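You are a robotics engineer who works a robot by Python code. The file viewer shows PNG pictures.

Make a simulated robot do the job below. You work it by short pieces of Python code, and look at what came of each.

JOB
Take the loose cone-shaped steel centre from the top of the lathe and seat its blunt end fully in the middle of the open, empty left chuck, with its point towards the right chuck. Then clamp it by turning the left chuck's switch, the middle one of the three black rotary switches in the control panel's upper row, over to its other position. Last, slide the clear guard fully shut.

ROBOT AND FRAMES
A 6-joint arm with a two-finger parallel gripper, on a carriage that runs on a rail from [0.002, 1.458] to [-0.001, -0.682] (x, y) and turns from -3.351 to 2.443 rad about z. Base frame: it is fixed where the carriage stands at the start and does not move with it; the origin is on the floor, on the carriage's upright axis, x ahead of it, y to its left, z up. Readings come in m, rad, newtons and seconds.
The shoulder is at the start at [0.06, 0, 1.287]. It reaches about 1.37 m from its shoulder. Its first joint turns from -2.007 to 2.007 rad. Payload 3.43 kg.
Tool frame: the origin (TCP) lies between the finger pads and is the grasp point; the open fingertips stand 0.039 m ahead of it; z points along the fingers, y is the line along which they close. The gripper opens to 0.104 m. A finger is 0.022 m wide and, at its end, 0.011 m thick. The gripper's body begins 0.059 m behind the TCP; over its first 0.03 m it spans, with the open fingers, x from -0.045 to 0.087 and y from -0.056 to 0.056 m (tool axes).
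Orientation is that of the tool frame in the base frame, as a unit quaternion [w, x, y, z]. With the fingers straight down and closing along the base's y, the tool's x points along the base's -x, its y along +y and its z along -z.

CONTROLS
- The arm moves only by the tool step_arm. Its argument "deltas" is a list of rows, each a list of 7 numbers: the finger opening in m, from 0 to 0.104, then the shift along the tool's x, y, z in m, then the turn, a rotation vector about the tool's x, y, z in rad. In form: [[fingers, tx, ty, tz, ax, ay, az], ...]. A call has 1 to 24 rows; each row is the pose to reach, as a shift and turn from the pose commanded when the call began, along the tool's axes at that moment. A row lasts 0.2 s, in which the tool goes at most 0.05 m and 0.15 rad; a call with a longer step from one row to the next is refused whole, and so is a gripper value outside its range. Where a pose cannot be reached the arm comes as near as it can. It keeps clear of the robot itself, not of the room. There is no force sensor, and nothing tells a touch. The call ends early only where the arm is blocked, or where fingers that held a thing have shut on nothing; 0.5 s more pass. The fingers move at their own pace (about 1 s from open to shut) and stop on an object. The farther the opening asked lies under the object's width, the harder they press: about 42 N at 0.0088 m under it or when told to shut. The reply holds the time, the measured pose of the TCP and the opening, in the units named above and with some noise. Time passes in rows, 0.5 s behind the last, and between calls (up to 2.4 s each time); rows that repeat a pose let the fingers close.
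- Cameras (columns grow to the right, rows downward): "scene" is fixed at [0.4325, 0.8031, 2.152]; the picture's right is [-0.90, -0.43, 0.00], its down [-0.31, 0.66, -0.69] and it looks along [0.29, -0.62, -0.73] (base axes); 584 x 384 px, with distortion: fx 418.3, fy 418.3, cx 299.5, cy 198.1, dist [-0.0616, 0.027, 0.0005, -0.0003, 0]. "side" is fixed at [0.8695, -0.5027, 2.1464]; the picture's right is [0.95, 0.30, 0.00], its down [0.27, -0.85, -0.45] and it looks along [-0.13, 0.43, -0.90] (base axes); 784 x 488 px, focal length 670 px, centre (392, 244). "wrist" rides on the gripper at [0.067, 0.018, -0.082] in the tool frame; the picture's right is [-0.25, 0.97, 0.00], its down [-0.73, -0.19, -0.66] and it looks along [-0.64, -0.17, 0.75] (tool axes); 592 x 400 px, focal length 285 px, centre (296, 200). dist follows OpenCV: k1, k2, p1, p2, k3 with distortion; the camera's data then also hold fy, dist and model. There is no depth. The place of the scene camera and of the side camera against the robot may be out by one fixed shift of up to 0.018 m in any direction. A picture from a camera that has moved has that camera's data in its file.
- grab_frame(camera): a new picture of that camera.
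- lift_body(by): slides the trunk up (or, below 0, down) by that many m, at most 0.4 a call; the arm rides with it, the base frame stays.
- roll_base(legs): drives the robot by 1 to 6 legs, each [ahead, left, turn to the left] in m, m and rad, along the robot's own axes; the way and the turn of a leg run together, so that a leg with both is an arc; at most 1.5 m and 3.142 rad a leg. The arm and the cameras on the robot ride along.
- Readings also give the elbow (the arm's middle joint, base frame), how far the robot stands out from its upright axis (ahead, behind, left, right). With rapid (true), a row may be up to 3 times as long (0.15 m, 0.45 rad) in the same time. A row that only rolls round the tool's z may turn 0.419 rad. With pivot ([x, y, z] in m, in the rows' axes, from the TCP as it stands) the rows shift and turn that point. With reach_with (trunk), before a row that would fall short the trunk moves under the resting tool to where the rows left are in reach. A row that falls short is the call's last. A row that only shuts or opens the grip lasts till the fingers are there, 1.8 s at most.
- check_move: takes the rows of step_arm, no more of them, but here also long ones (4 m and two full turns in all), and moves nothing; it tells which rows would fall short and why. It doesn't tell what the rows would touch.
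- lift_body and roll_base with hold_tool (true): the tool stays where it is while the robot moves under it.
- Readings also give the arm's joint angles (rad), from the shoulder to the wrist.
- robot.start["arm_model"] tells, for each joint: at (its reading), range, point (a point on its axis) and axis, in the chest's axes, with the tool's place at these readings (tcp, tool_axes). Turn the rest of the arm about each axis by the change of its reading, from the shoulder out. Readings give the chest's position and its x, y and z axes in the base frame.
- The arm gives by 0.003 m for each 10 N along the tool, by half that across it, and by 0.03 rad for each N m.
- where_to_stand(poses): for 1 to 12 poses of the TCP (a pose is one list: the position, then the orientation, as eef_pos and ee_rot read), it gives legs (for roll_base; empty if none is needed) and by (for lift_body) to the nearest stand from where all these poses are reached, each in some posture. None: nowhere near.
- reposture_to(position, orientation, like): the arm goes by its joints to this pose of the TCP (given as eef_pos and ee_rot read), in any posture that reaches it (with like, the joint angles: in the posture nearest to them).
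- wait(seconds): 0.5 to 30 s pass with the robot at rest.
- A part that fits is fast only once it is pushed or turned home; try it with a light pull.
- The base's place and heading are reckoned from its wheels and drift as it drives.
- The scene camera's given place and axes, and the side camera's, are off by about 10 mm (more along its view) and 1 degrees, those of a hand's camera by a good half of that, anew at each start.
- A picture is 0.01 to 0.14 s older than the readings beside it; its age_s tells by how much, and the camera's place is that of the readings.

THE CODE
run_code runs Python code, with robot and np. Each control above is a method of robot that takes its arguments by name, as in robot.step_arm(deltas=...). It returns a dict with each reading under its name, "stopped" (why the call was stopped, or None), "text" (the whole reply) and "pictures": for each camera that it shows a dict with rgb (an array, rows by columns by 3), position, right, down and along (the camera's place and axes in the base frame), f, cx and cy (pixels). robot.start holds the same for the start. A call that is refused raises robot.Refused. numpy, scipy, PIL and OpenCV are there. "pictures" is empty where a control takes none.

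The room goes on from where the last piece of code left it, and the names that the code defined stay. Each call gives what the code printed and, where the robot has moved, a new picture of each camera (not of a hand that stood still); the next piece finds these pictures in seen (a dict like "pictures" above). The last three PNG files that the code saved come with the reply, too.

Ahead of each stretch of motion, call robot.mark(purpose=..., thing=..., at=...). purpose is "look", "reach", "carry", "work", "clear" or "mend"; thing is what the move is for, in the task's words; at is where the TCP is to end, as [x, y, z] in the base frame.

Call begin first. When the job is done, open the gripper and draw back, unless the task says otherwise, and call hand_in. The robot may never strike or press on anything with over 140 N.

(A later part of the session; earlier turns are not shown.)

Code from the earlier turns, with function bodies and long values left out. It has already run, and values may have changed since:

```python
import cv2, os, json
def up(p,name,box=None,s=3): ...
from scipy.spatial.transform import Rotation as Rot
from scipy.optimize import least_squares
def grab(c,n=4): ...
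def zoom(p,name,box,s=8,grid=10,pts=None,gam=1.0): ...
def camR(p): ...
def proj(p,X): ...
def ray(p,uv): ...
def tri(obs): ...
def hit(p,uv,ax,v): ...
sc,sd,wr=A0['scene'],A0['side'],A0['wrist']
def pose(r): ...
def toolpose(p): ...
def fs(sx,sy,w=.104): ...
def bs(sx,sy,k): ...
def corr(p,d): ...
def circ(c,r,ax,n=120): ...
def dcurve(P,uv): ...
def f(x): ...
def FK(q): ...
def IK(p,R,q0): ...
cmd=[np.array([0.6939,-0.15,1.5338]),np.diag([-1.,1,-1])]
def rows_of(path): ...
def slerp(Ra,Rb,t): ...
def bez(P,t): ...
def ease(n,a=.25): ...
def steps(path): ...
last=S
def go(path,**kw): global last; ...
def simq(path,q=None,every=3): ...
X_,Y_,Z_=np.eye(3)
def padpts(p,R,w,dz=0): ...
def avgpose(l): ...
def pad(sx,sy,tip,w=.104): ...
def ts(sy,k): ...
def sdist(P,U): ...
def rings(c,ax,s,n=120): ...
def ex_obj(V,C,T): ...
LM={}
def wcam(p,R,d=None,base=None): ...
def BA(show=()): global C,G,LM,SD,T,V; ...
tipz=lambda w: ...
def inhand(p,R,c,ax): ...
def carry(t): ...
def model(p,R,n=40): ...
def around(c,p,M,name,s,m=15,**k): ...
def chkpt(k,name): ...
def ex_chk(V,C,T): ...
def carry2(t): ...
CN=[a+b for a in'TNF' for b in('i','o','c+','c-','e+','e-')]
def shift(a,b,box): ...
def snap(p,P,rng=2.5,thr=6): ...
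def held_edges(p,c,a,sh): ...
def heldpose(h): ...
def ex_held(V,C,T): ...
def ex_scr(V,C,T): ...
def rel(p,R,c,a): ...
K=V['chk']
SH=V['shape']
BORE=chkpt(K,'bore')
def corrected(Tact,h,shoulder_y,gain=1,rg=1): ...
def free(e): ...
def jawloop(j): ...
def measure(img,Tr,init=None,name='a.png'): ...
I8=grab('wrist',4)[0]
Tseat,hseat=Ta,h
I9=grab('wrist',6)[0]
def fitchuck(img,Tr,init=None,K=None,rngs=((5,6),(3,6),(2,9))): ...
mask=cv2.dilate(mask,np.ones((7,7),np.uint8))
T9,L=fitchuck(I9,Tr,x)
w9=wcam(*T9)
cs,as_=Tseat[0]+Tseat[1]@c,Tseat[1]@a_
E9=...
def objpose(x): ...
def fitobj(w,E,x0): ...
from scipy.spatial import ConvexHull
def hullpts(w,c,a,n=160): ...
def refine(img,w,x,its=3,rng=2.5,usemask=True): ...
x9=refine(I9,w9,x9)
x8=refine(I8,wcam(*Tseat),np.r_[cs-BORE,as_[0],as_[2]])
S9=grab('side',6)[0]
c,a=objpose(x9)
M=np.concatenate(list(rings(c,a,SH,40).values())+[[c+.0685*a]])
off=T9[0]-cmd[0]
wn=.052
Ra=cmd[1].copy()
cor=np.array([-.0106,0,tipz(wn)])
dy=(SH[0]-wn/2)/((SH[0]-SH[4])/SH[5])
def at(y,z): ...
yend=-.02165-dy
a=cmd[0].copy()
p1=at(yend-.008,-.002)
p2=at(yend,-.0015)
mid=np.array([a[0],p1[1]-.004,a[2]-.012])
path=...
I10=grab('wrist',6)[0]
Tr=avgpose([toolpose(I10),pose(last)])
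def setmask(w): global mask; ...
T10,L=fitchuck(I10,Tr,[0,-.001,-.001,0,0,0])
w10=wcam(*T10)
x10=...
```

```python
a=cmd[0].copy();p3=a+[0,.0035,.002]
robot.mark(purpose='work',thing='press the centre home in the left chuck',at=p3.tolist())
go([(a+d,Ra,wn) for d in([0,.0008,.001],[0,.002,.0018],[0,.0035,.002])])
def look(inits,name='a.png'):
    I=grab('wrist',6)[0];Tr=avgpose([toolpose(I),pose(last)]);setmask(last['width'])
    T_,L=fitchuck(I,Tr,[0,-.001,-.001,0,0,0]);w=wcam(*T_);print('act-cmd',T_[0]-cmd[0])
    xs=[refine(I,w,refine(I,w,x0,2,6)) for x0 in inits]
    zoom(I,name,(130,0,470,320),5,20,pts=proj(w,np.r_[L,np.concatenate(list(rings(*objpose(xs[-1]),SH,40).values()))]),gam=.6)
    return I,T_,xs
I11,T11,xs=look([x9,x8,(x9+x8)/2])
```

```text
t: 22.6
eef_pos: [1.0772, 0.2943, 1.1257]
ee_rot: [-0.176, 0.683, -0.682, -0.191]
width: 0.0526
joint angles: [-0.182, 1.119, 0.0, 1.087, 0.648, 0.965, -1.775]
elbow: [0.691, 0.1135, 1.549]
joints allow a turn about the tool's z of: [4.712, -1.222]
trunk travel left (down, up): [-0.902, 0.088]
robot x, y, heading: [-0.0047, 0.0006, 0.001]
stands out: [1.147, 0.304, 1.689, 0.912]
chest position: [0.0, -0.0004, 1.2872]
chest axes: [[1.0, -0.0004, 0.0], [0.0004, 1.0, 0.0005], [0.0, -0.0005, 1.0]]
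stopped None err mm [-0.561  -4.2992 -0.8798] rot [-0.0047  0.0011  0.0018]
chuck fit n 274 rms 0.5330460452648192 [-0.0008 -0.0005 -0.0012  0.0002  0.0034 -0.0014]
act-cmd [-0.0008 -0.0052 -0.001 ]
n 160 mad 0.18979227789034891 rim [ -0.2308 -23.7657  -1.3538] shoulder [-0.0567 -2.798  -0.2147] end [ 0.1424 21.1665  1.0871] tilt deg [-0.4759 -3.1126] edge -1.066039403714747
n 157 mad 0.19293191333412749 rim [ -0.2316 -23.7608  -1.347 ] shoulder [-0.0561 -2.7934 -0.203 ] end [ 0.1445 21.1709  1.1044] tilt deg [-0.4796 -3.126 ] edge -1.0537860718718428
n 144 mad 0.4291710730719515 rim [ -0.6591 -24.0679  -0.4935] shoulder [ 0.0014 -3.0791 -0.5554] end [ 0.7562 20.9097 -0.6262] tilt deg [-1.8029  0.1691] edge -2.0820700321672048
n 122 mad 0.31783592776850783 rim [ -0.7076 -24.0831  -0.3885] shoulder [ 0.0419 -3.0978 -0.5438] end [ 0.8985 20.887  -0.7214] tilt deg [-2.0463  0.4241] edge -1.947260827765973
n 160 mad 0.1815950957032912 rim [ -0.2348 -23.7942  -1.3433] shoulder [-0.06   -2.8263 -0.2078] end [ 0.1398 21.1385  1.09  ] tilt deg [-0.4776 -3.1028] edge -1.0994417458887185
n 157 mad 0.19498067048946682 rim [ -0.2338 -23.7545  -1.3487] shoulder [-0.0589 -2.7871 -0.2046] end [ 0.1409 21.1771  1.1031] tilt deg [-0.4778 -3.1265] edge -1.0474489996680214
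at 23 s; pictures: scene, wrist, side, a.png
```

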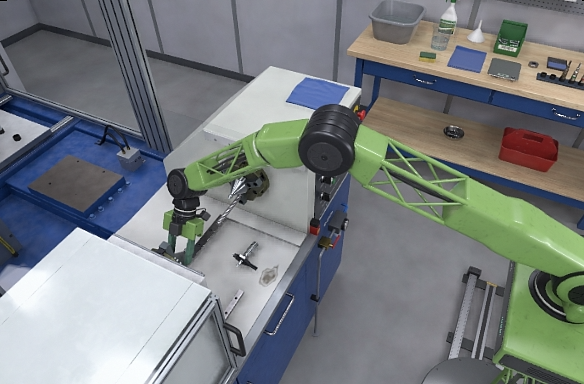

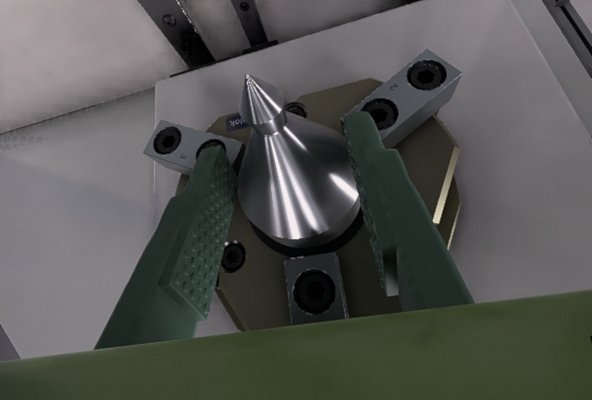

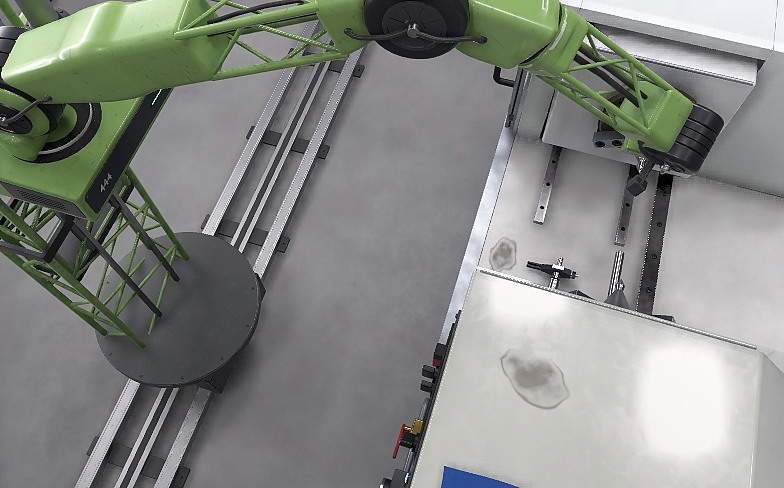

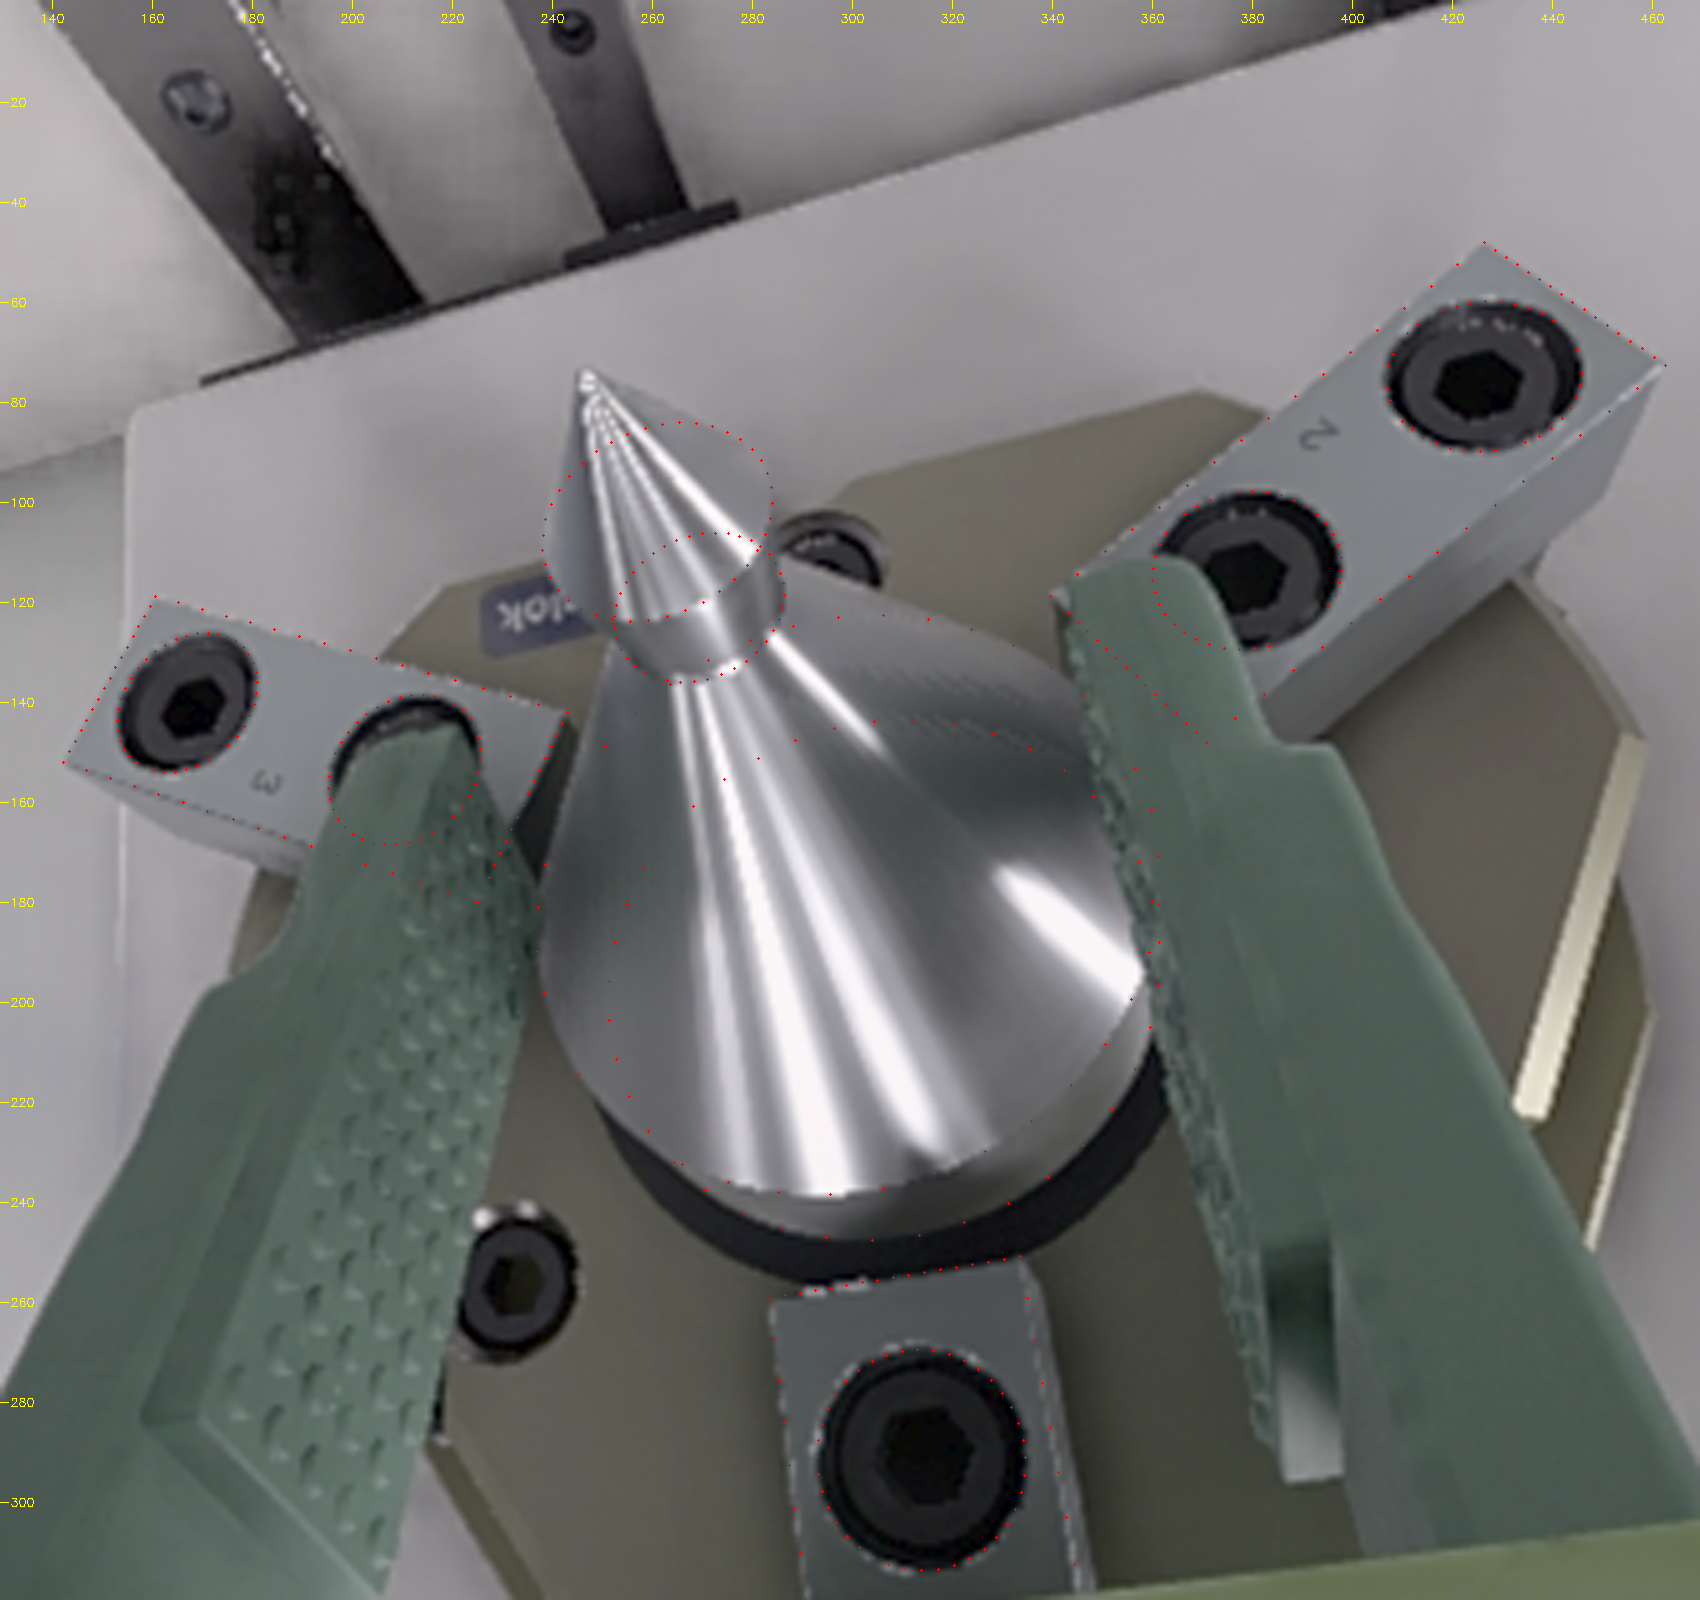

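```python
x11=xs[0]
print('bezel',tri([(C['w0'],(228,117)),(C['scene'],(335,159.3))]))
print('knob face',tri([(C['w0'],(221.3,104.3)),(C['scene'],(340.7,162.2)),(C['side'],(401,438.5))]))
print('left',tri([(C['w0'],(283,104)),(C['scene'],(322,178.3))]),'right',tri([(C['w0'],(181.3,130)),(C['scene'],(344.5,144))]))
print({k:LM[k] for k in('pc1','grn','red','led')})
print('handle',tri([(C['side'],(505,32.5)),(C['scene'],(238,332))]),tri([(C['side'],(496,79.5)),(C['scene'],(243,353.5))]))
def Rx(th):
    xx=np.array([0,-np.sin(th),np.cos(th)]);return np.c_[xx,np.cross(X_,xx),X_]
psw=np.array([.72,-.32,1.09])
a=cmd[0]+[0,-.03,.04]
for th in(45,225):
    print('---',th,Rot.from_matrix(cmd[1].T@Rx(np.radians(th))).magnitude())
    P=[(bez([a,[1.05,.2,1.28],[.62,.25,1.25],[.62,-.25,1.12],psw],t),slerp(cmd[1],Rx(np.radians(th)),t),.03) for t in np.linspace(0,1,41)]
    q=simq(P,every=4)
    q=simq([(psw+[.07,0,0],Rx(np.radians(th-d)),0) for d in(0,45,90)],q,1)
    q=simq([(np.array([.70,y,1.1]),Rx(np.radians(th-45)),0) for y in np.linspace(-.3,.45,16)],q,3)
```

```text
bezel (array([ 0.8308, -0.3151,  1.097 ]), [array([0.1, 0.4]), array([0.2, 0.1])])
knob face (array([ 0.806 , -0.3185,  1.0902]), [array([ 0.5, -0. ]), array([ 0.9, -0. ]), array([1.8, 0.3])])
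left (array([ 0.8354, -0.2066,  1.0905]), [array([0.1, 0.4]), array([0.2, 0.1])]) right (array([ 0.8334, -0.4169,  1.0948]), [array([0.1, 0.3]), array([0.1, 0.1])])
{'pc1': array([ 0.8386, -0.1486,  1.2392]), 'grn': array([ 0.8258, -0.2971,  1.0055]), 'red': array([ 0.8255, -0.3616,  1.0068]), 'led': array([ 0.8306, -0.3826,  1.1903])}
handle (array([0.7712, 0.4518, 1.1649]), [array([-0.3,  0.1]), array([-0.3, -0.1])]) (array([0.7726, 0.4505, 1.0318]), [array([ 0.2, -0. ]), array([0.1, 0. ])])
--- 45 1.9693169632828433
0 [1.078 0.269 1.167] [-0.16  1.08  0.    1.1   0.64  1.   -1.78] elbow [0.68 0.1  1.57] wrist [1.08 0.16 1.35]
4 [1.046 0.246 1.204] [-0.16  0.95  0.    1.31  0.59  0.78 -1.88] elbow [0.64 0.09 1.65] wrist [1.02 0.16 1.4 ]
8 [0.984 0.223 1.225] [-0.17  0.82 -0.    1.58  0.63  0.49 -2.05] elbow [0.59 0.09 1.73] wrist [0.93 0.15 1.42]
12 [0.908 0.191 1.231] [-0.18  0.71  0.    1.86  1.01  0.2  -2.54] elbow [0.54 0.09 1.78] wrist [0.82 0.14 1.42]
16 [0.83  0.144 1.225] [-0.16  0.64  0.    2.12  2.8   0.24 -4.46] elbow [0.5  0.07 1.81] wrist [0.71 0.11 1.4 ]
20 [0.762 0.078 1.21 ] [-0.1   0.63  0.    2.36  3.08  0.6  -4.88] elbow [0.5  0.04 1.81] wrist [0.62 0.06 1.37]
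24 [ 0.711 -0.004  1.187] [ 0.03  0.71  0.    2.54  3.05  1.   -5.06] elbow [ 0.54 -0.01  1.78] wrist [ 0.54 -0.01  1.32]
28 [ 0.68  -0.096  1.16 ] [ 0.22  0.84  0.    2.62  2.93  1.38 -5.26] elbow [ 0.59 -0.12  1.71] wrist [ 0.49 -0.1   1.26]
32 [ 0.673 -0.19   1.132] [ 0.43  0.96  0.    2.59  2.75  1.61 -5.46] elbow [ 0.6  -0.25  1.64] wrist [ 0.47 -0.19  1.2 ]
36 [ 0.687 -0.27   1.107] [ 0.57  1.05  0.    2.47  2.59  1.73 -5.6 ] elbow [ 0.58 -0.34  1.59] wrist [ 0.48 -0.27  1.14]
40 [ 0.72 -0.32  1.09] [ 0.62  1.12  0.    2.32  2.5   1.82 -5.68] elbow [ 0.58 -0.37  1.54] wrist [ 0.51 -0.32  1.09]
0 [ 0.79 -0.32  1.09] [ 0.56  1.11  0.    2.2   2.58  1.72 -5.59] elbow [ 0.6  -0.34  1.55] wrist [ 0.58 -0.32  1.09]
1 [ 0.79 -0.32  1.09] [ 0.56  1.11 -0.    2.2   2.58  1.72 -6.37] elbow [ 0.6  -0.34  1.55] wrist [ 0.58 -0.32  1.09]
2 [ 0.79 -0.32  1.09] [ 0.56  1.11 -0.    2.2   2.58  1.72 -7.16] elbow [ 0.6  -0.34  1.55] wrist [ 0.58 -0.32  1.09]
0 [ 0.7 -0.3  1.1] [ 0.61  1.12 -0.    2.39  2.5   1.87 -6.5 ] elbow [ 0.58 -0.37  1.55] wrist [ 0.49 -0.3   1.1 ]
3 [ 0.7  -0.15  1.1 ] [ 0.34  1.17 -0.    2.53  2.75  2.09 -6.48] elbow [ 0.68 -0.22  1.52] wrist [ 0.49 -0.15  1.1 ]
6 [0.7 0.  1.1] [-0.    1.19 -0.    2.58  3.14  2.2  -6.28] elbow [0.72 0.   1.5 ] wrist [ 0.49 -0.    1.1 ]
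9 [0.7  0.15 1.1 ] [-0.34  1.17 -0.    2.53  3.53  2.09 -6.08] elbow [0.68 0.22 1.52] wrist [0.49 0.15 1.1 ]
12 [0.7 0.3 1.1] [-0.61  1.12 -0.    2.39  3.79  1.87 -6.07] elbow [0.58 0.37 1.55] wrist [0.49 0.3  1.1 ]
15 [0.7  0.45 1.1 ] [-0.81  1.09 -0.    2.18  3.96  1.66 -6.19] elbow [0.5  0.46 1.56] wrist [0.49 0.45 1.1 ]
--- 225 2.253534809336876
0 [1.078 0.269 1.167] [-0.16  1.08  0.    1.1   0.64  1.   -1.78] elbow [0.68 0.1  1.57] wrist [1.08 0.16 1.35]
4 [1.046 0.246 1.204] [-0.12  0.97  0.    1.32  0.9   0.87 -1.89] elbow [0.65 0.07 1.64] wrist [1.02 0.11 1.37]
8 [0.984 0.223 1.225] [-0.09  0.86  0.    1.6   1.27  0.77 -2.14] elbow [0.61 0.05 1.7 ] wrist [0.93 0.08 1.37]
12 [0.908 0.191 1.231] [-0.05  0.78  0.    1.89  1.7   0.79 -2.48] elbow [0.58 0.02 1.75] wrist [0.83 0.04 1.36]
16 [0.83  0.144 1.225] [ 0.01  0.75  0.    2.15  2.04  0.95 -2.76] elbow [ 0.56 -0.01  1.76] wrist [ 0.72 -0.01  1.33]
20 [0.762 0.078 1.21 ] [ 0.12  0.77  0.    2.35  2.21  1.19 -2.92] elbow [ 0.57 -0.06  1.75] wrist [ 0.62 -0.07  1.29]
24 [ 0.711 -0.004  1.187] [ 0.26  0.86  0.    2.49  2.25  1.43 -3.01] elbow [ 0.59 -0.14  1.7 ] wrist [ 0.55 -0.13  1.24]
28 [ 0.68  -0.096  1.16 ] [ 0.43  0.96  0.    2.53  2.23  1.61 -3.02] elbow [ 0.6  -0.25  1.64] wrist [ 0.5 -0.2  1.2]
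32 [ 0.673 -0.19   1.132] [ 0.57  1.04  0.    2.49  2.22  1.72 -2.93] elbow [ 0.58 -0.33  1.59] wrist [ 0.47 -0.26  1.15]
36 [ 0.687 -0.27   1.107] [ 0.64  1.09  0.    2.4   2.31  1.78 -2.75] elbow [ 0.57 -0.38  1.56] wrist [ 0.48 -0.31  1.11]
40 [ 0.72 -0.32  1.09] [ 0.62  1.12  0.    2.32  2.5   1.82 -2.54] elbow [ 0.58 -0.37  1.54] wrist [ 0.51 -0.32  1.09]
0 [ 0.79 -0.32  1.09] [ 0.56  1.11  0.    2.2   2.58  1.72 -2.45] elbow [ 0.6  -0.34  1.55] wrist [ 0.58 -0.32  1.09]
1 [ 0.79 -0.32  1.09] [ 0.56  1.11 -0.    2.2   2.58  1.72 -3.23] elbow [ 0.6  -0.34  1.55] wrist [ 0.58 -0.32  1.09]
2 [ 0.79 -0.32  1.09] [ 0.56  1.11  0.    2.2   2.58  1.72 -4.02] elbow [ 0.6  -0.34  1.55] wrist [ 0.58 -0.32  1.09]
0 [ 0.7 -0.3  1.1] [ 0.61  1.12  0.    2.39  2.5   1.87 -3.36] elbow [ 0.58 -0.37  1.55] wrist [ 0.49 -0.3   1.1 ]
3 [ 0.7  -0.15  1.1 ] [ 0.34  1.17  0.    2.53  2.75  2.09 -3.34] elbow [ 0.68 -0.22  1.52] wrist [ 0.49 -0.15  1.1 ]
6 [0.7 0.  1.1] [-0.    1.19  0.    2.58  3.14  2.2  -3.14] elbow [0.72 0.   1.5 ] wrist [ 0.49 -0.    1.1 ]
9 [0.7  0.15 1.1 ] [-0.34  1.17  0.    2.53  3.53  2.09 -2.94] elbow [0.68 0.22 1.52] wrist [0.49 0.15 1.1 ]
12 [0.7 0.3 1.1] [-0.61  1.12  0.    2.39  3.79  1.87 -2.93] elbow [0.58 0.37 1.55] wrist [0.49 0.3  1.1 ]
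15 [0.7  0.45 1.1 ] [-0.81  1.09  0.    2.18  3.96  1.66 -3.04] elbow [0.5  0.46 1.56] wrist [0.49 0.45 1.1 ]
at 23 s; pictures: none, as the robot has not moved
```

```python
psw=np.array([.725,-.317,1.093]);Rsw=Rx(np.radians(225))
qB=IK(psw,Rsw,np.array([.6,1.1,0,2.3,-.64,-1.8,.6]));print(qB)
a=cmd[0].copy();Ra=cmd[1].copy()
pre=[(a+d,Ra,wn) for d in([0,-.002,-.0006],[0,-.0048,-.0012],[0,-.009,-.001],[0,-.016,.008],[0,-.026,.027])]
pA=pre[-1][0];qA=IK(pA,Ra,np.array(last['joint angles']))
BPs=[pA,pA+[0,-.05,.10],[.85,.22,1.25],[.58,.12,1.2],[.66,-.30,1.11],psw]
def jpose(t,q):
    w=qA[4:]+(qB[4:]-qA[4:])*t;p=bez(BPs,t)
    s=least_squares(lambda v:FK([v[0],v[1],0,v[2],*w])[0]-p,q[[0,1,3]]).x;q=np.array([s[0],s[1],0,s[2],*w]);return p,Rot.from_matrix(FK(q)[1]).as_matrix(),q
tt=np.linspace(0,1,201);q=qA.copy();dense=[]
for t in tt: p,R,q=jpose(t,q);dense.append((p,R,q))
cost=np.r_[0,np.cumsum([max(np.linalg.norm(u[0]-v[0])/.045,Rot.from_matrix(u[1].T@v[1]).magnitude()/.138) for u,v in zip(dense,dense[1:])])];print(cost[-1])
N=int(np.ceil(cost[-1]+1.6));v=np.r_[.65,.85,np.ones(N-5),.85,.6,.25];u=np.cumsum(v)/v.sum()*cost[-1]
PJ=[jpose(t,dense[int(t*200)][2]) for t in np.interp(u,cost,tt)]
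full=pre+[(p,R,wn if i<2 else .034) for i,(p,R,q) in enumerate(PJ)];full[-1]=(psw,Rsw,.034);print(len(full),steps(full))
for p,R,q in PJ: print(np.round(p,3),np.round(q,2),'tip',np.round(p+.03*R[:,2],2),'cam',np.round(p+R@[.09,.02,-.09],2),'wr',np.round(FK(q)[2][5],2))
print(robot.check_move(deltas=rows_of(full[:24]))['text'])
tst=full[4:20]+full[21::2]+[full[-1]]+[(psw+[.06,0,0],Rx(np.radians(225-d)),.034) for d in(0,95)]
print(len(tst),robot.check_move(deltas=rows_of(tst))['text'])
```

```text
[ 0.6132  1.119  -0.      2.3193 -0.6344 -1.8122  0.611 ]
23.270137281297934
30 (np.float64(0.045118846754177586), 0.1384129789482189)
[1.076 0.266 1.167] [-0.16  1.05  0.    1.15  0.61  0.91 -1.71] tip [1.08 0.28 1.14] cam [1.05 0.15 1.2 ] wr [1.07 0.17 1.36]
[1.068 0.257 1.183] [-0.17  1.    0.    1.23  0.56  0.8  -1.62] tip [1.07 0.27 1.16] cam [1.03 0.14 1.23] wr [1.04 0.17 1.38]
[1.049 0.247 1.199] [-0.18  0.93  0.    1.34  0.49  0.66 -1.5 ] tip [1.05 0.26 1.17] cam [0.99 0.14 1.25] wr [1.01 0.18 1.4 ]
[1.017 0.235 1.213] [-0.2   0.86  0.    1.48  0.42  0.49 -1.36] tip [1.03 0.24 1.18] cam [0.95 0.14 1.26] wr [0.96 0.18 1.41]
[0.976 0.22  1.221] [-0.21  0.79  0.    1.64  0.34  0.32 -1.21] tip [0.99 0.23 1.19] cam [0.89 0.13 1.27] wr [0.9  0.18 1.42]
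[0.934 0.203 1.224] [-0.22  0.74  0.    1.78  0.27  0.17 -1.08] tip [0.95 0.21 1.2 ] cam [0.84 0.13 1.27] wr [0.84 0.17 1.42]
[0.894 0.183 1.223] [-0.21  0.7   0.    1.92  0.2   0.03 -0.96] tip [0.91 0.19 1.2 ] cam [0.79 0.11 1.26] wr [0.79 0.16 1.41]
[0.855 0.161 1.22 ] [-0.2   0.67  0.    2.04  0.14 -0.11 -0.84] tip [0.87 0.16 1.19] cam [0.75 0.1  1.26] wr [0.75 0.14 1.4 ]
[0.819 0.134 1.215] [-0.18  0.64  0.    2.15  0.08 -0.24 -0.73] tip [0.84 0.14 1.19] cam [0.71 0.08 1.24] wr [0.7  0.12 1.39]
[0.786 0.104 1.208] [-0.15  0.63  0.    2.25  0.03 -0.37 -0.62] tip [0.8  0.11 1.18] cam [0.67 0.05 1.23] wr [0.66 0.09 1.38]
[0.756 0.071 1.2  ] [-0.1   0.63  0.    2.34 -0.03 -0.49 -0.52] tip [0.77 0.07 1.18] cam [0.64 0.03 1.22] wr [0.63 0.06 1.37]
[0.731 0.035 1.19 ] [-0.04  0.65  0.    2.42 -0.09 -0.61 -0.41] tip [0.75 0.04 1.17] cam [0.61 0.   1.2 ] wr [0.6  0.02 1.36]
[ 0.711 -0.004  1.18 ] [ 0.04  0.67  0.    2.48 -0.14 -0.73 -0.31] tip [ 0.73 -0.    1.16] cam [ 0.58 -0.03  1.19] wr [ 0.57 -0.02  1.34]
[ 0.696 -0.044  1.169] [ 0.12  0.7   0.    2.52 -0.2  -0.85 -0.21] tip [ 0.72 -0.04  1.15] cam [ 0.57 -0.05  1.17] wr [ 0.55 -0.06  1.32]
[ 0.685 -0.083  1.159] [ 0.2   0.74  0.    2.55 -0.24 -0.96 -0.12] tip [ 0.71 -0.08  1.14] cam [ 0.56 -0.08  1.15] wr [ 0.53 -0.09  1.31]
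[ 0.679 -0.121  1.149] [ 0.28  0.78  0.    2.56 -0.29 -1.06 -0.03] tip [ 0.7  -0.12  1.13] cam [ 0.55 -0.1   1.14] wr [ 0.51 -0.13  1.29]
[ 0.677 -0.157  1.14 ] [ 0.35  0.82  0.    2.56 -0.34 -1.16  0.05] tip [ 0.7  -0.16  1.12] cam [ 0.55 -0.13  1.12] wr [ 0.5  -0.16  1.27]
[ 0.678 -0.192  1.13 ] [ 0.42  0.86  0.    2.55 -0.38 -1.26  0.14] tip [ 0.7  -0.19  1.11] cam [ 0.56 -0.15  1.11] wr [ 0.5  -0.19  1.24]
[ 0.681 -0.224  1.122] [ 0.48  0.91  0.    2.52 -0.43 -1.36  0.22] tip [ 0.71 -0.22  1.11] cam [ 0.57 -0.17  1.09] wr [ 0.49 -0.22  1.22]
[ 0.688 -0.254  1.114] [ 0.53  0.96  0.    2.49 -0.47 -1.45  0.31] tip [ 0.72 -0.25  1.1 ] cam [ 0.58 -0.19  1.08] wr [ 0.49 -0.25  1.19]
[ 0.696 -0.28   1.106] [ 0.57  1.    0.    2.45 -0.52 -1.55  0.39] tip [ 0.72 -0.28  1.1 ] cam [ 0.59 -0.21  1.07] wr [ 0.49 -0.27  1.17]
[ 0.706 -0.3    1.1  ] [ 0.59  1.05  0.    2.4  -0.56 -1.65  0.47] tip [ 0.74 -0.3   1.09] cam [ 0.61 -0.23  1.06] wr [ 0.5  -0.29  1.14]
[ 0.716 -0.311  1.096] [ 0.61  1.08  0.    2.36 -0.6  -1.73  0.54] tip [ 0.75 -0.31  1.09] cam [ 0.62 -0.24  1.05] wr [ 0.5  -0.31  1.12]
[ 0.722 -0.316  1.094] [ 0.61  1.11  0.    2.33 -0.62 -1.79  0.59] tip [ 0.75 -0.32  1.09] cam [ 0.63 -0.24  1.05] wr [ 0.51 -0.31  1.1 ]
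[ 0.725 -0.317  1.093] [ 0.61  1.12  0.    2.32 -0.63 -1.81  0.61] tip [ 0.76 -0.32  1.09] cam [ 0.63 -0.24  1.04] wr [ 0.51 -0.32  1.09]
would fall short: row 23, 24 (row 23: the arm would meet the robot's body; short by 0.027 m and 0.105 rad; no clear posture reaches the last pose from here; it does with the tool turned by [-0.105, 0.087, -0.209] rad about the base axes; with reach_with the robot looks for a place from which the rows are in reach)
24 would fall short: row 18, 19, 20, 21, 22, 23, 24 (row 18: the arm would meet the robot's body; short by 0.061 m and 0.244 rad; no clear posture reaches the last pose from here; with reach_with the robot looks for a place from which the rows are in reach)
at 23 s; pictures: scene, wrist, side
```

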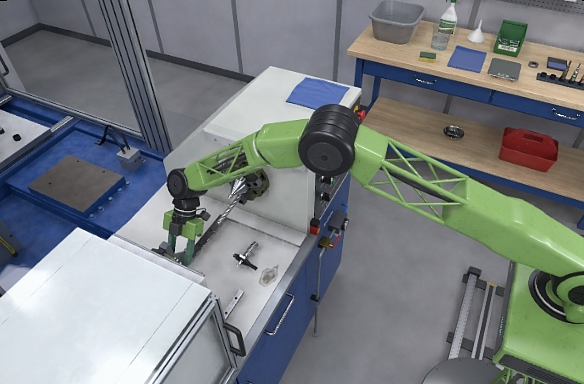

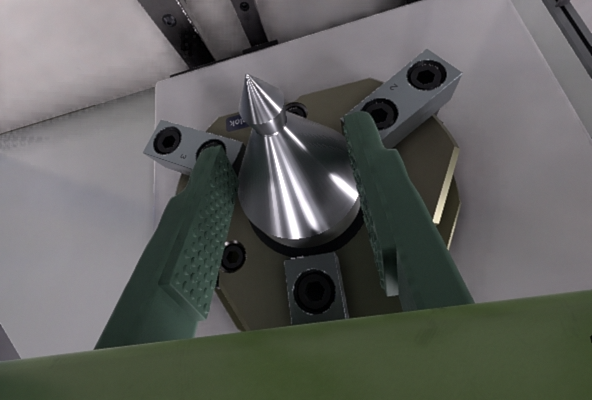

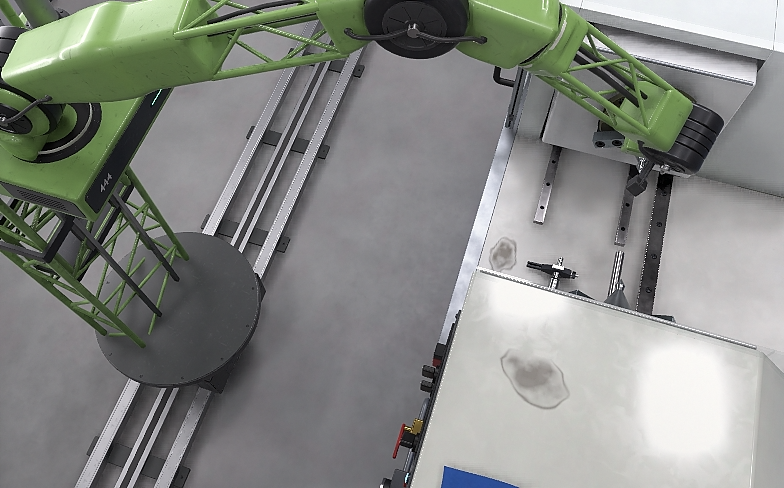

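```python
def q4(R): q=Rot.from_matrix(R).as_quat();return [float(q[3]),*map(float,q[:3])]
def P7(p,R): return [*map(float,p),*q4(R)]
for th in(45,225):
    for xs_ in((.725,.79),(.79,)):
        print(th,xs_,robot.where_to_stand(poses=[P7([x,-.317,1.093],Rx(np.radians(th-d))) for x in xs_ for d in(0,45,95)])['text'])
for th in(45,0,225,180,135,90):
    for x in(.725,.79):
        print(th,x,robot.check_move(deltas=rows_of(full[4:20]+[(np.array([x,-.317,1.093]),Rx(np.radians(th)),.034)]))['text'])
print('chest corner',tri([(C['scene'],(521,243)),(C['side'],(85,202))]),tri([(C['scene'],(493,360)),(C['side'],(170,46))]))
```

```text
45 (0.725, 0.79) legs: [[0.0, 0.0, -0.262]]
by: 0.0
45 (0.79,) legs: [[0.0, 0.0, -0.262]]
by: 0.0
225 (0.725, 0.79) legs: [[0.0, 0.0, -0.262]]
by: 0.0
225 (0.79,) legs: [[0.0, 0.0, -0.262]]
by: 0.0
45 0.725 would fall short: row 17 (row 17: the arm would meet the robot's body; short by 0.12 m and 1.204 rad; no clear posture reaches the last pose from here; with reach_with the robot looks for a place from which the rows are in reach)
45 0.79 would fall short: row 17 (row 17: the arm would meet the robot's body; short by 0.113 m and 1.065 rad; no clear posture reaches the last pose from here; it does with the tool turned by [0.0, 0.0, -0.524] rad about the base axes; with reach_with the robot looks for a place from which the rows are in reach)
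0 0.725 would fall short: row 17 (row 17: the arm would meet the robot's body; short by 0.095 m and 1.239 rad; no clear posture reaches the last pose from here; with reach_with the robot looks for a place from which the rows are in reach)
0 0.79 would fall short: row 17 (row 17: the arm would meet the robot's body; short by 0.084 m and 1.03 rad; no clear posture reaches the last pose from here; with reach_with the robot looks for a place from which the rows are in reach)
225 0.725 would fall short: row 17 (row 17: the arm would meet the robot's body; short by 0.18 m and 0.89 rad; no clear posture reaches the last pose from here; with reach_with the robot looks for a place from which the rows are in reach)
225 0.79 would fall short: row 17 (row 17: the arm would meet the robot's body; short by 0.186 m and 0.855 rad; no clear posture reaches the last pose from here; it does with the tool turned by [0.0, 0.0, -0.524] rad about the base axes; with reach_with the robot looks for a place from which the rows are in reach)
180 0.725 would fall short: row 17 (row 17: the arm would meet the robot's body; short by 0.164 m and 0.541 rad; no clear posture reaches the last pose from here; with reach_with the robot looks for a place from which the rows are in reach)
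180 0.79 would fall short: row 17 (row 17: the arm would meet the robot's body; short by 0.165 m and 0.506 rad; no clear posture reaches the last pose from here; it does with the tool turned by [0.0, 0.0, -0.524] rad about the base axes; with reach_with the robot looks for a place from which the rows are in reach)
135 0.725 would fall short: row 17 (row 17: the arm would meet the robot's body; short by 0.149 m and 0.663 rad; no clear posture reaches the last pose from here; with reach_with the robot looks for a place from which the rows are in reach)
135 0.79 would fall short: row 17 (row 17: the arm would meet the robot's body; short by 0.148 m and 0.611 rad; no clear posture reaches the last pose from here; it does with the tool turned by [0.0, 0.0, -0.524] rad about the base axes; with reach_with the robot looks for a place from which the rows are in reach)
90 0.725 would fall short: row 17 (row 17: the arm would meet the robot's body; short by 0.136 m and 0.96 rad; no clear posture reaches the last pose from here; with reach_with the robot looks for a place from which the rows are in reach)
90 0.79 would fall short: row 17 (row 17: the arm would meet the robot's body; short by 0.131 m and 0.855 rad; no clear posture reaches the last pose from here; it does with the tool turned by [0.0, 0.0, -0.524] rad about the base axes; with reach_with the robot looks for a place from which the rows are in reach)
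chest corner (array([ 0.1836, -0.1262,  1.1745]), [array([-3.1,  0.5]), array([-5.3, -1.2])]) (array([0.179 , 0.2393, 1.1553]), [array([ 5.7, -0.3]), array([6.9, 1.6])])
at 23 s; pictures: scene, wrist, side
```

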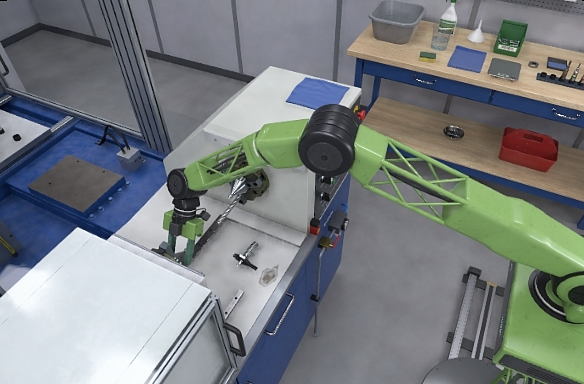

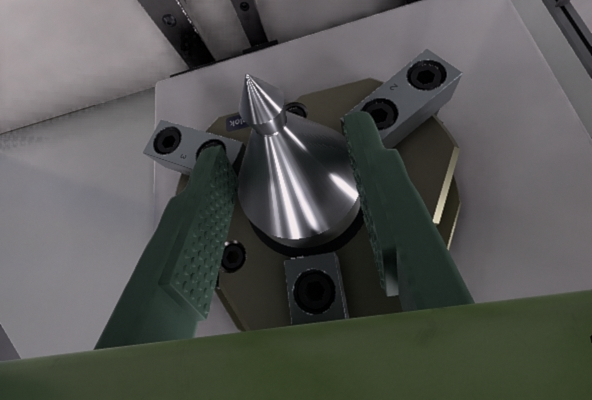

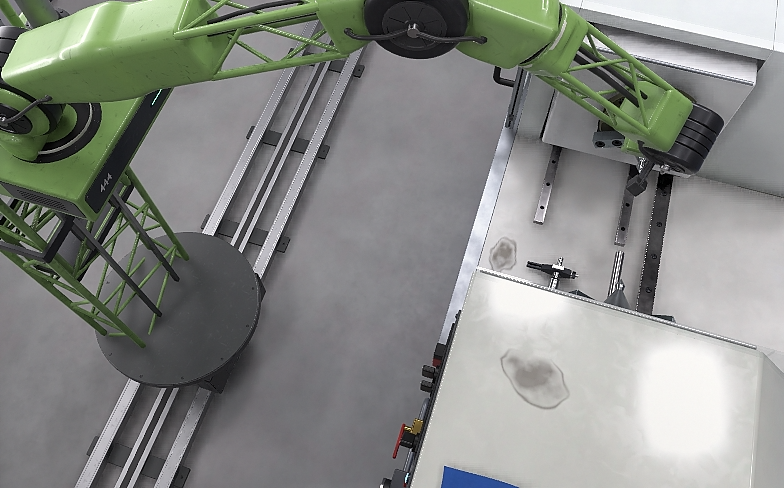

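```python
import time
t0=time.time()
for j2 in(.65,.85,1.0,1.13):
    s=''
    for j1 in(-1.2,-1.0,-.8,-.5,0,.2,.3,.35,.4,.45,.6):
        p,R,_=FK([j1,j2,0,2.3,-.3,-1.3,0]);r=robot.where_to_stand(poses=[P7(p,R)]);s+=f" {j1}:{'ok' if not r['legs'] and not r['by'] else 'X'}"
    print(j2,s,round(time.time()-t0))
def Rh(pitch):
    z=np.array([np.cos(pitch),0,-np.sin(pitch)]);return np.c_[np.cross(Y_,z),Y_,z]
for pit in(0,30,45):
    R=Rh(np.radians(pit))
    print(pit,robot.where_to_stand(poses=[P7([x,-.317,1.093],Rx(np.radians(225-d))) for x in(.725,.79) for d in(0,95)]+[P7(np.array([.772,y,1.11])-b*R[:,2],R) for y in(.452,.15,-.09) for b in(.005,.08)])['text'])
```

```text
0.65  -1.2:ok -1.0:X -0.8:X -0.5:X 0:ok 0.2:ok 0.3:ok 0.35:ok 0.4:X 0.45:X 0.6:X 3
0.85  -1.2:ok -1.0:X -0.8:X -0.5:X 0:ok 0.2:ok 0.3:ok 0.35:ok 0.4:X 0.45:X 0.6:X 5
1.0  -1.2:ok -1.0:X -0.8:X -0.5:X 0:ok 0.2:ok 0.3:ok 0.35:ok 0.4:X 0.45:X 0.6:X 8
1.13  -1.2:ok -1.0:X -0.8:X -0.5:X 0:ok 0.2:ok 0.3:ok 0.35:ok 0.4:X 0.45:X 0.6:X 11
0 legs: None
by: None
30 legs: None
by: None
45 legs: None
by: None
at 23 s; pictures: scene, wrist, side
```

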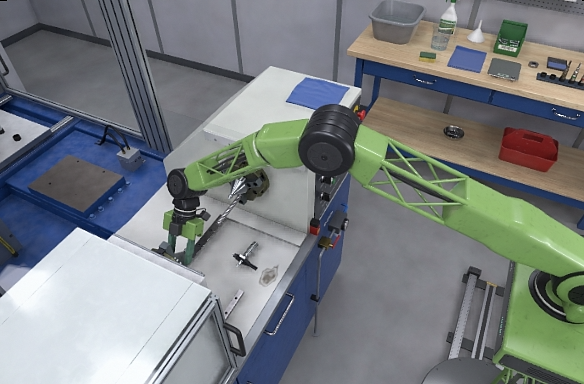

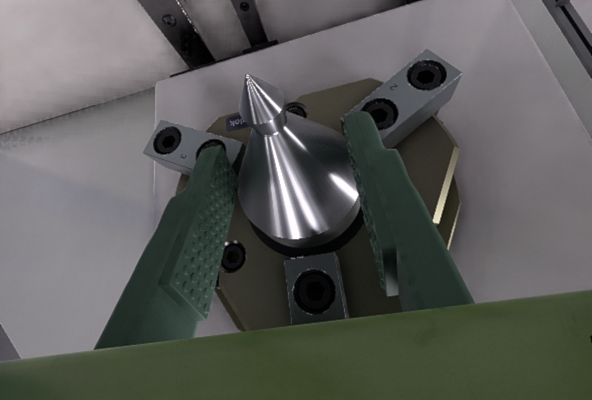

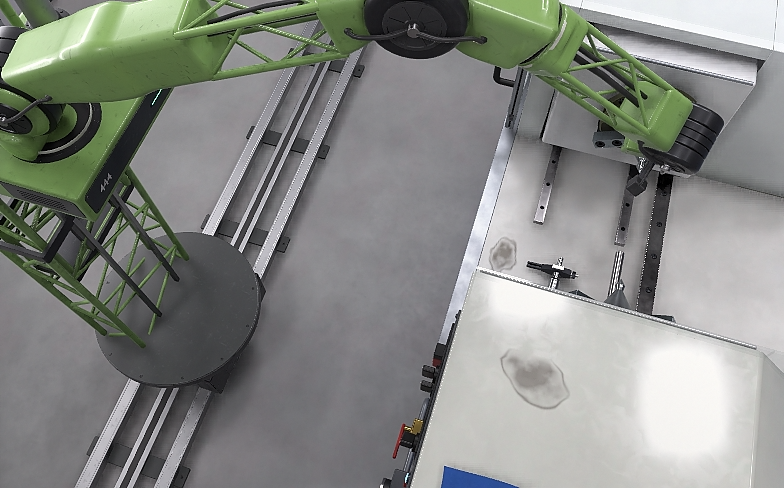

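```python
for j1 in(-.3,-.35,-.4):
    p,R,_=FK([j1,1.0,0,2.3,-.3,-1.3,0]);print(j1,robot.where_to_stand(poses=[P7(p,R)])['legs'])
Rz=lambda h:Rot.from_rotvec([0,0,h]).as_matrix()
HD=-.6;psw=np.array([.735,-.317,1.093])
qB=IK(Rz(-HD)@psw,Rz(-HD)@Rsw,np.array([0,1.1,0,2.3,-.64,-1.8,.6]));print(qB)
qF=qB.copy();qB=qA+(qF-qA)*.72
BPs=[pA,pA+[0,-.05,.10],[.85,.21,1.24],[.70,.17,1.15]]
q=qA.copy();dense=[]
for t in tt: p,R,q=jpose(t,q);dense.append((p,R,q))
cost=np.r_[0,np.cumsum([max(np.linalg.norm(u[0]-v[0])/.045,Rot.from_matrix(u[1].T@v[1]).magnitude()/.138) for u,v in zip(dense,dense[1:])])];print(cost[-1])
N=19;v=np.r_[.65,.85,np.ones(N-5),.85,.6,.25];u=np.cumsum(v)/v.sum()*cost[-1]
PJ=[jpose(t,dense[int(t*200)][2]) for t in np.interp(u,cost,tt)]
full=pre+[(p,R,wn if i<2 else .034) for i,(p,R,q) in enumerate(PJ)];print(len(full),steps(full))
for p,R,q in PJ: print(np.round(p,3),np.round(q,2),'tip',np.round(p+.03*R[:,2],2),'cam',np.round(p+R@[.09,.02,-.09],2),'wr',np.round(FK(q)[2][5],2))
print(robot.check_move(deltas=rows_of(full))['text'],Rz(HD)@full[-1][0])
```

```text
-0.3 []
-0.35 []
-0.4 [[0.0001, 0.0739, 0.0]]
[-0.0587  1.1194  0.      2.3221 -0.5617 -1.8268  0.6272]
12.230185060353325
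24 (np.float64(0.03199382590242911), 0.09811780359850486)
[1.077 0.269 1.162] [-0.16  1.06  0.    1.13  0.62  0.93 -1.73] tip [1.08 0.28 1.14] cam [1.05 0.15 1.2 ] wr [1.07 0.17 1.35]
[1.075 0.263 1.172] [-0.17  1.03  0.    1.18  0.59  0.86 -1.67] tip [1.08 0.28 1.14] cam [1.04 0.15 1.21] wr [1.06 0.17 1.36]
[1.07  0.257 1.183] [-0.18  0.99  0.    1.24  0.55  0.76 -1.59] tip [1.07 0.27 1.16] cam [1.02 0.14 1.23] wr [1.04 0.17 1.38]
[1.061 0.251 1.193] [-0.18  0.95  0.    1.31  0.5   0.66 -1.5 ] tip [1.07 0.26 1.17] cam [1.   0.14 1.24] wr [1.02 0.18 1.39]
[1.049 0.245 1.203] [-0.19  0.92  0.    1.38  0.46  0.56 -1.41] tip [1.06 0.25 1.18] cam [0.98 0.15 1.25] wr [0.99 0.18 1.4 ]
[1.034 0.239 1.211] [-0.2   0.87  0.    1.47  0.41  0.44 -1.31] tip [1.04 0.25 1.18] cam [0.96 0.15 1.26] wr [0.96 0.19 1.41]
[1.013 0.233 1.217] [-0.22  0.83  0.    1.56  0.35  0.31 -1.2 ] tip [1.02 0.24 1.19] cam [0.93 0.15 1.26] wr [0.93 0.19 1.41]
[0.987 0.226 1.222] [-0.23  0.79  0.    1.67  0.29  0.17 -1.08] tip [1.   0.23 1.2 ] cam [0.89 0.15 1.26] wr [0.89 0.19 1.41]
[0.956 0.22  1.223] [-0.24  0.76  0.    1.79  0.23  0.02 -0.96] tip [0.97 0.22 1.2 ] cam [0.85 0.15 1.25] wr [0.84 0.19 1.4 ]
[0.924 0.214 1.222] [-0.25  0.73  0.    1.89  0.17 -0.12 -0.84] tip [0.94 0.22 1.2 ] cam [0.82 0.15 1.25] wr [0.8  0.19 1.39]
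[0.893 0.208 1.218] [-0.25  0.71  0.    1.99  0.11 -0.25 -0.72] tip [0.91 0.21 1.2 ] cam [0.78 0.15 1.23] wr [0.76 0.18 1.38]
[0.862 0.203 1.213] [-0.25  0.7   0.    2.09  0.06 -0.37 -0.62] tip [0.88 0.21 1.19] cam [0.75 0.14 1.22] wr [0.72 0.17 1.37]
[0.831 0.197 1.205] [-0.25  0.69  0.    2.17  0.01 -0.5  -0.51] tip [0.85 0.2  1.18] cam [0.72 0.14 1.21] wr [0.69 0.16 1.36]
[0.801 0.192 1.196] [-0.25  0.7   0.    2.25 -0.04 -0.62 -0.41] tip [0.82 0.2  1.18] cam [0.68 0.14 1.19] wr [0.65 0.15 1.34]
[0.771 0.186 1.185] [-0.24  0.71  0.    2.33 -0.09 -0.73 -0.31] tip [0.79 0.19 1.17] cam [0.65 0.14 1.18] wr [0.62 0.14 1.33]
[0.743 0.18  1.173] [-0.22  0.73  0.    2.4  -0.15 -0.85 -0.21] tip [0.76 0.19 1.15] cam [0.62 0.13 1.16] wr [0.59 0.12 1.31]
[0.72  0.175 1.161] [-0.21  0.75  0.    2.46 -0.19 -0.95 -0.12] tip [0.74 0.18 1.14] cam [0.6  0.13 1.15] wr [0.57 0.11 1.3 ]
[0.706 0.171 1.153] [-0.2   0.77  0.    2.49 -0.21 -1.01 -0.07] tip [0.73 0.18 1.13] cam [0.58 0.13 1.14] wr [0.55 0.1  1.29]
[0.7  0.17 1.15] [-0.2   0.78  0.    2.51 -0.22 -1.04 -0.05] tip [0.72 0.18 1.13] cam [0.58 0.13 1.14] wr [0.55 0.1  1.28]
every row is in reach [ 0.6737 -0.2549  1.15  ]
at 23 s; pictures: scene, wrist, side
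```

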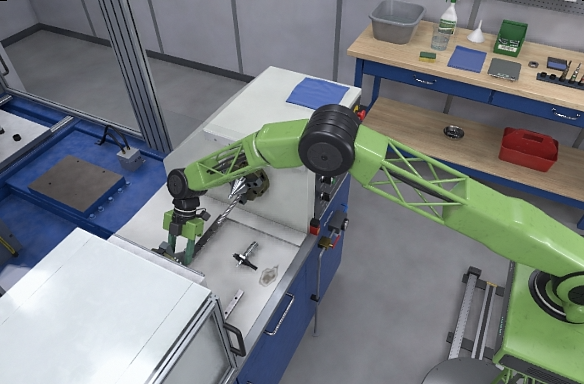

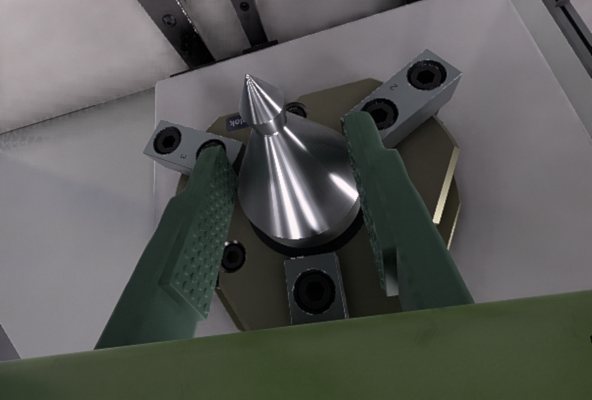

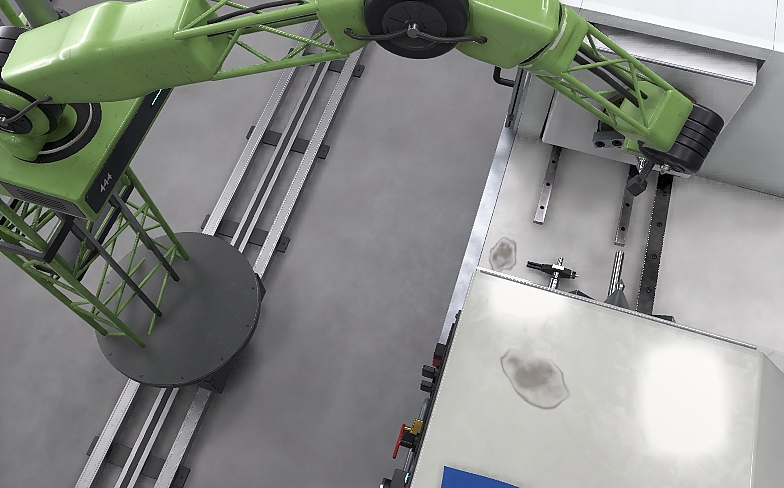

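```python
robot.mark(purpose='clear',thing='cone-shaped steel centre',at=full[-1][0].tolist())
go(full)
A12={c:grab(c,6)[0] for c in('scene','side','wrist')}
def cmodel(x): c,a=objpose(x);return np.concatenate(list(rings(c,a,SH,40).values())+[[c+.0685*a]])
around(C['side'],A12['side'],np.r_[cmodel(x11),[chkpt(K,n) for n in CN]],'a.png',10,m=8,gam=.7)
_=refine(A12['side'],C['side'],x11,rng=1.5,usemask=False)
```

```text
t: 28.5
eef_pos: [0.7006, 0.1702, 1.1503]
ee_rot: [0.425, -0.201, 0.878, 0.094]
width: 0.0335
joint angles: [-0.197, 0.78, 0.0, 2.505, -0.223, -1.04, -0.047]
elbow: [0.5678, 0.1015, 1.7467]
joints allow a turn about the tool's z of: [2.967, -2.967]
trunk travel left (down, up): [-0.902, 0.088]
robot x, y, heading: [-0.0047, 0.0006, 0.001]
stands out: [0.737, 0.303, 1.689, 0.912]
chest position: [0.0008, 0.0007, 1.2858]
chest axes: [[1.0, 0.0, -0.0002], [0.0, 1.0, 0.0], [0.0002, 0.0, 1.0]]
stopped None err mm [0.6 0.2 0.3] rot [ 0.0003 -0.0014 -0.0017]
n 205 mad 0.2002812577331395 rim [ -1.4936 -28.2775   4.4732] shoulder [-1.3296 -7.2994  5.403 ] end [-1.1423 16.677   6.4656] tilt deg [-0.4477 -2.5393] edge -5.880554201758037
at 28 s; pictures: scene, wrist, side, a.png
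```

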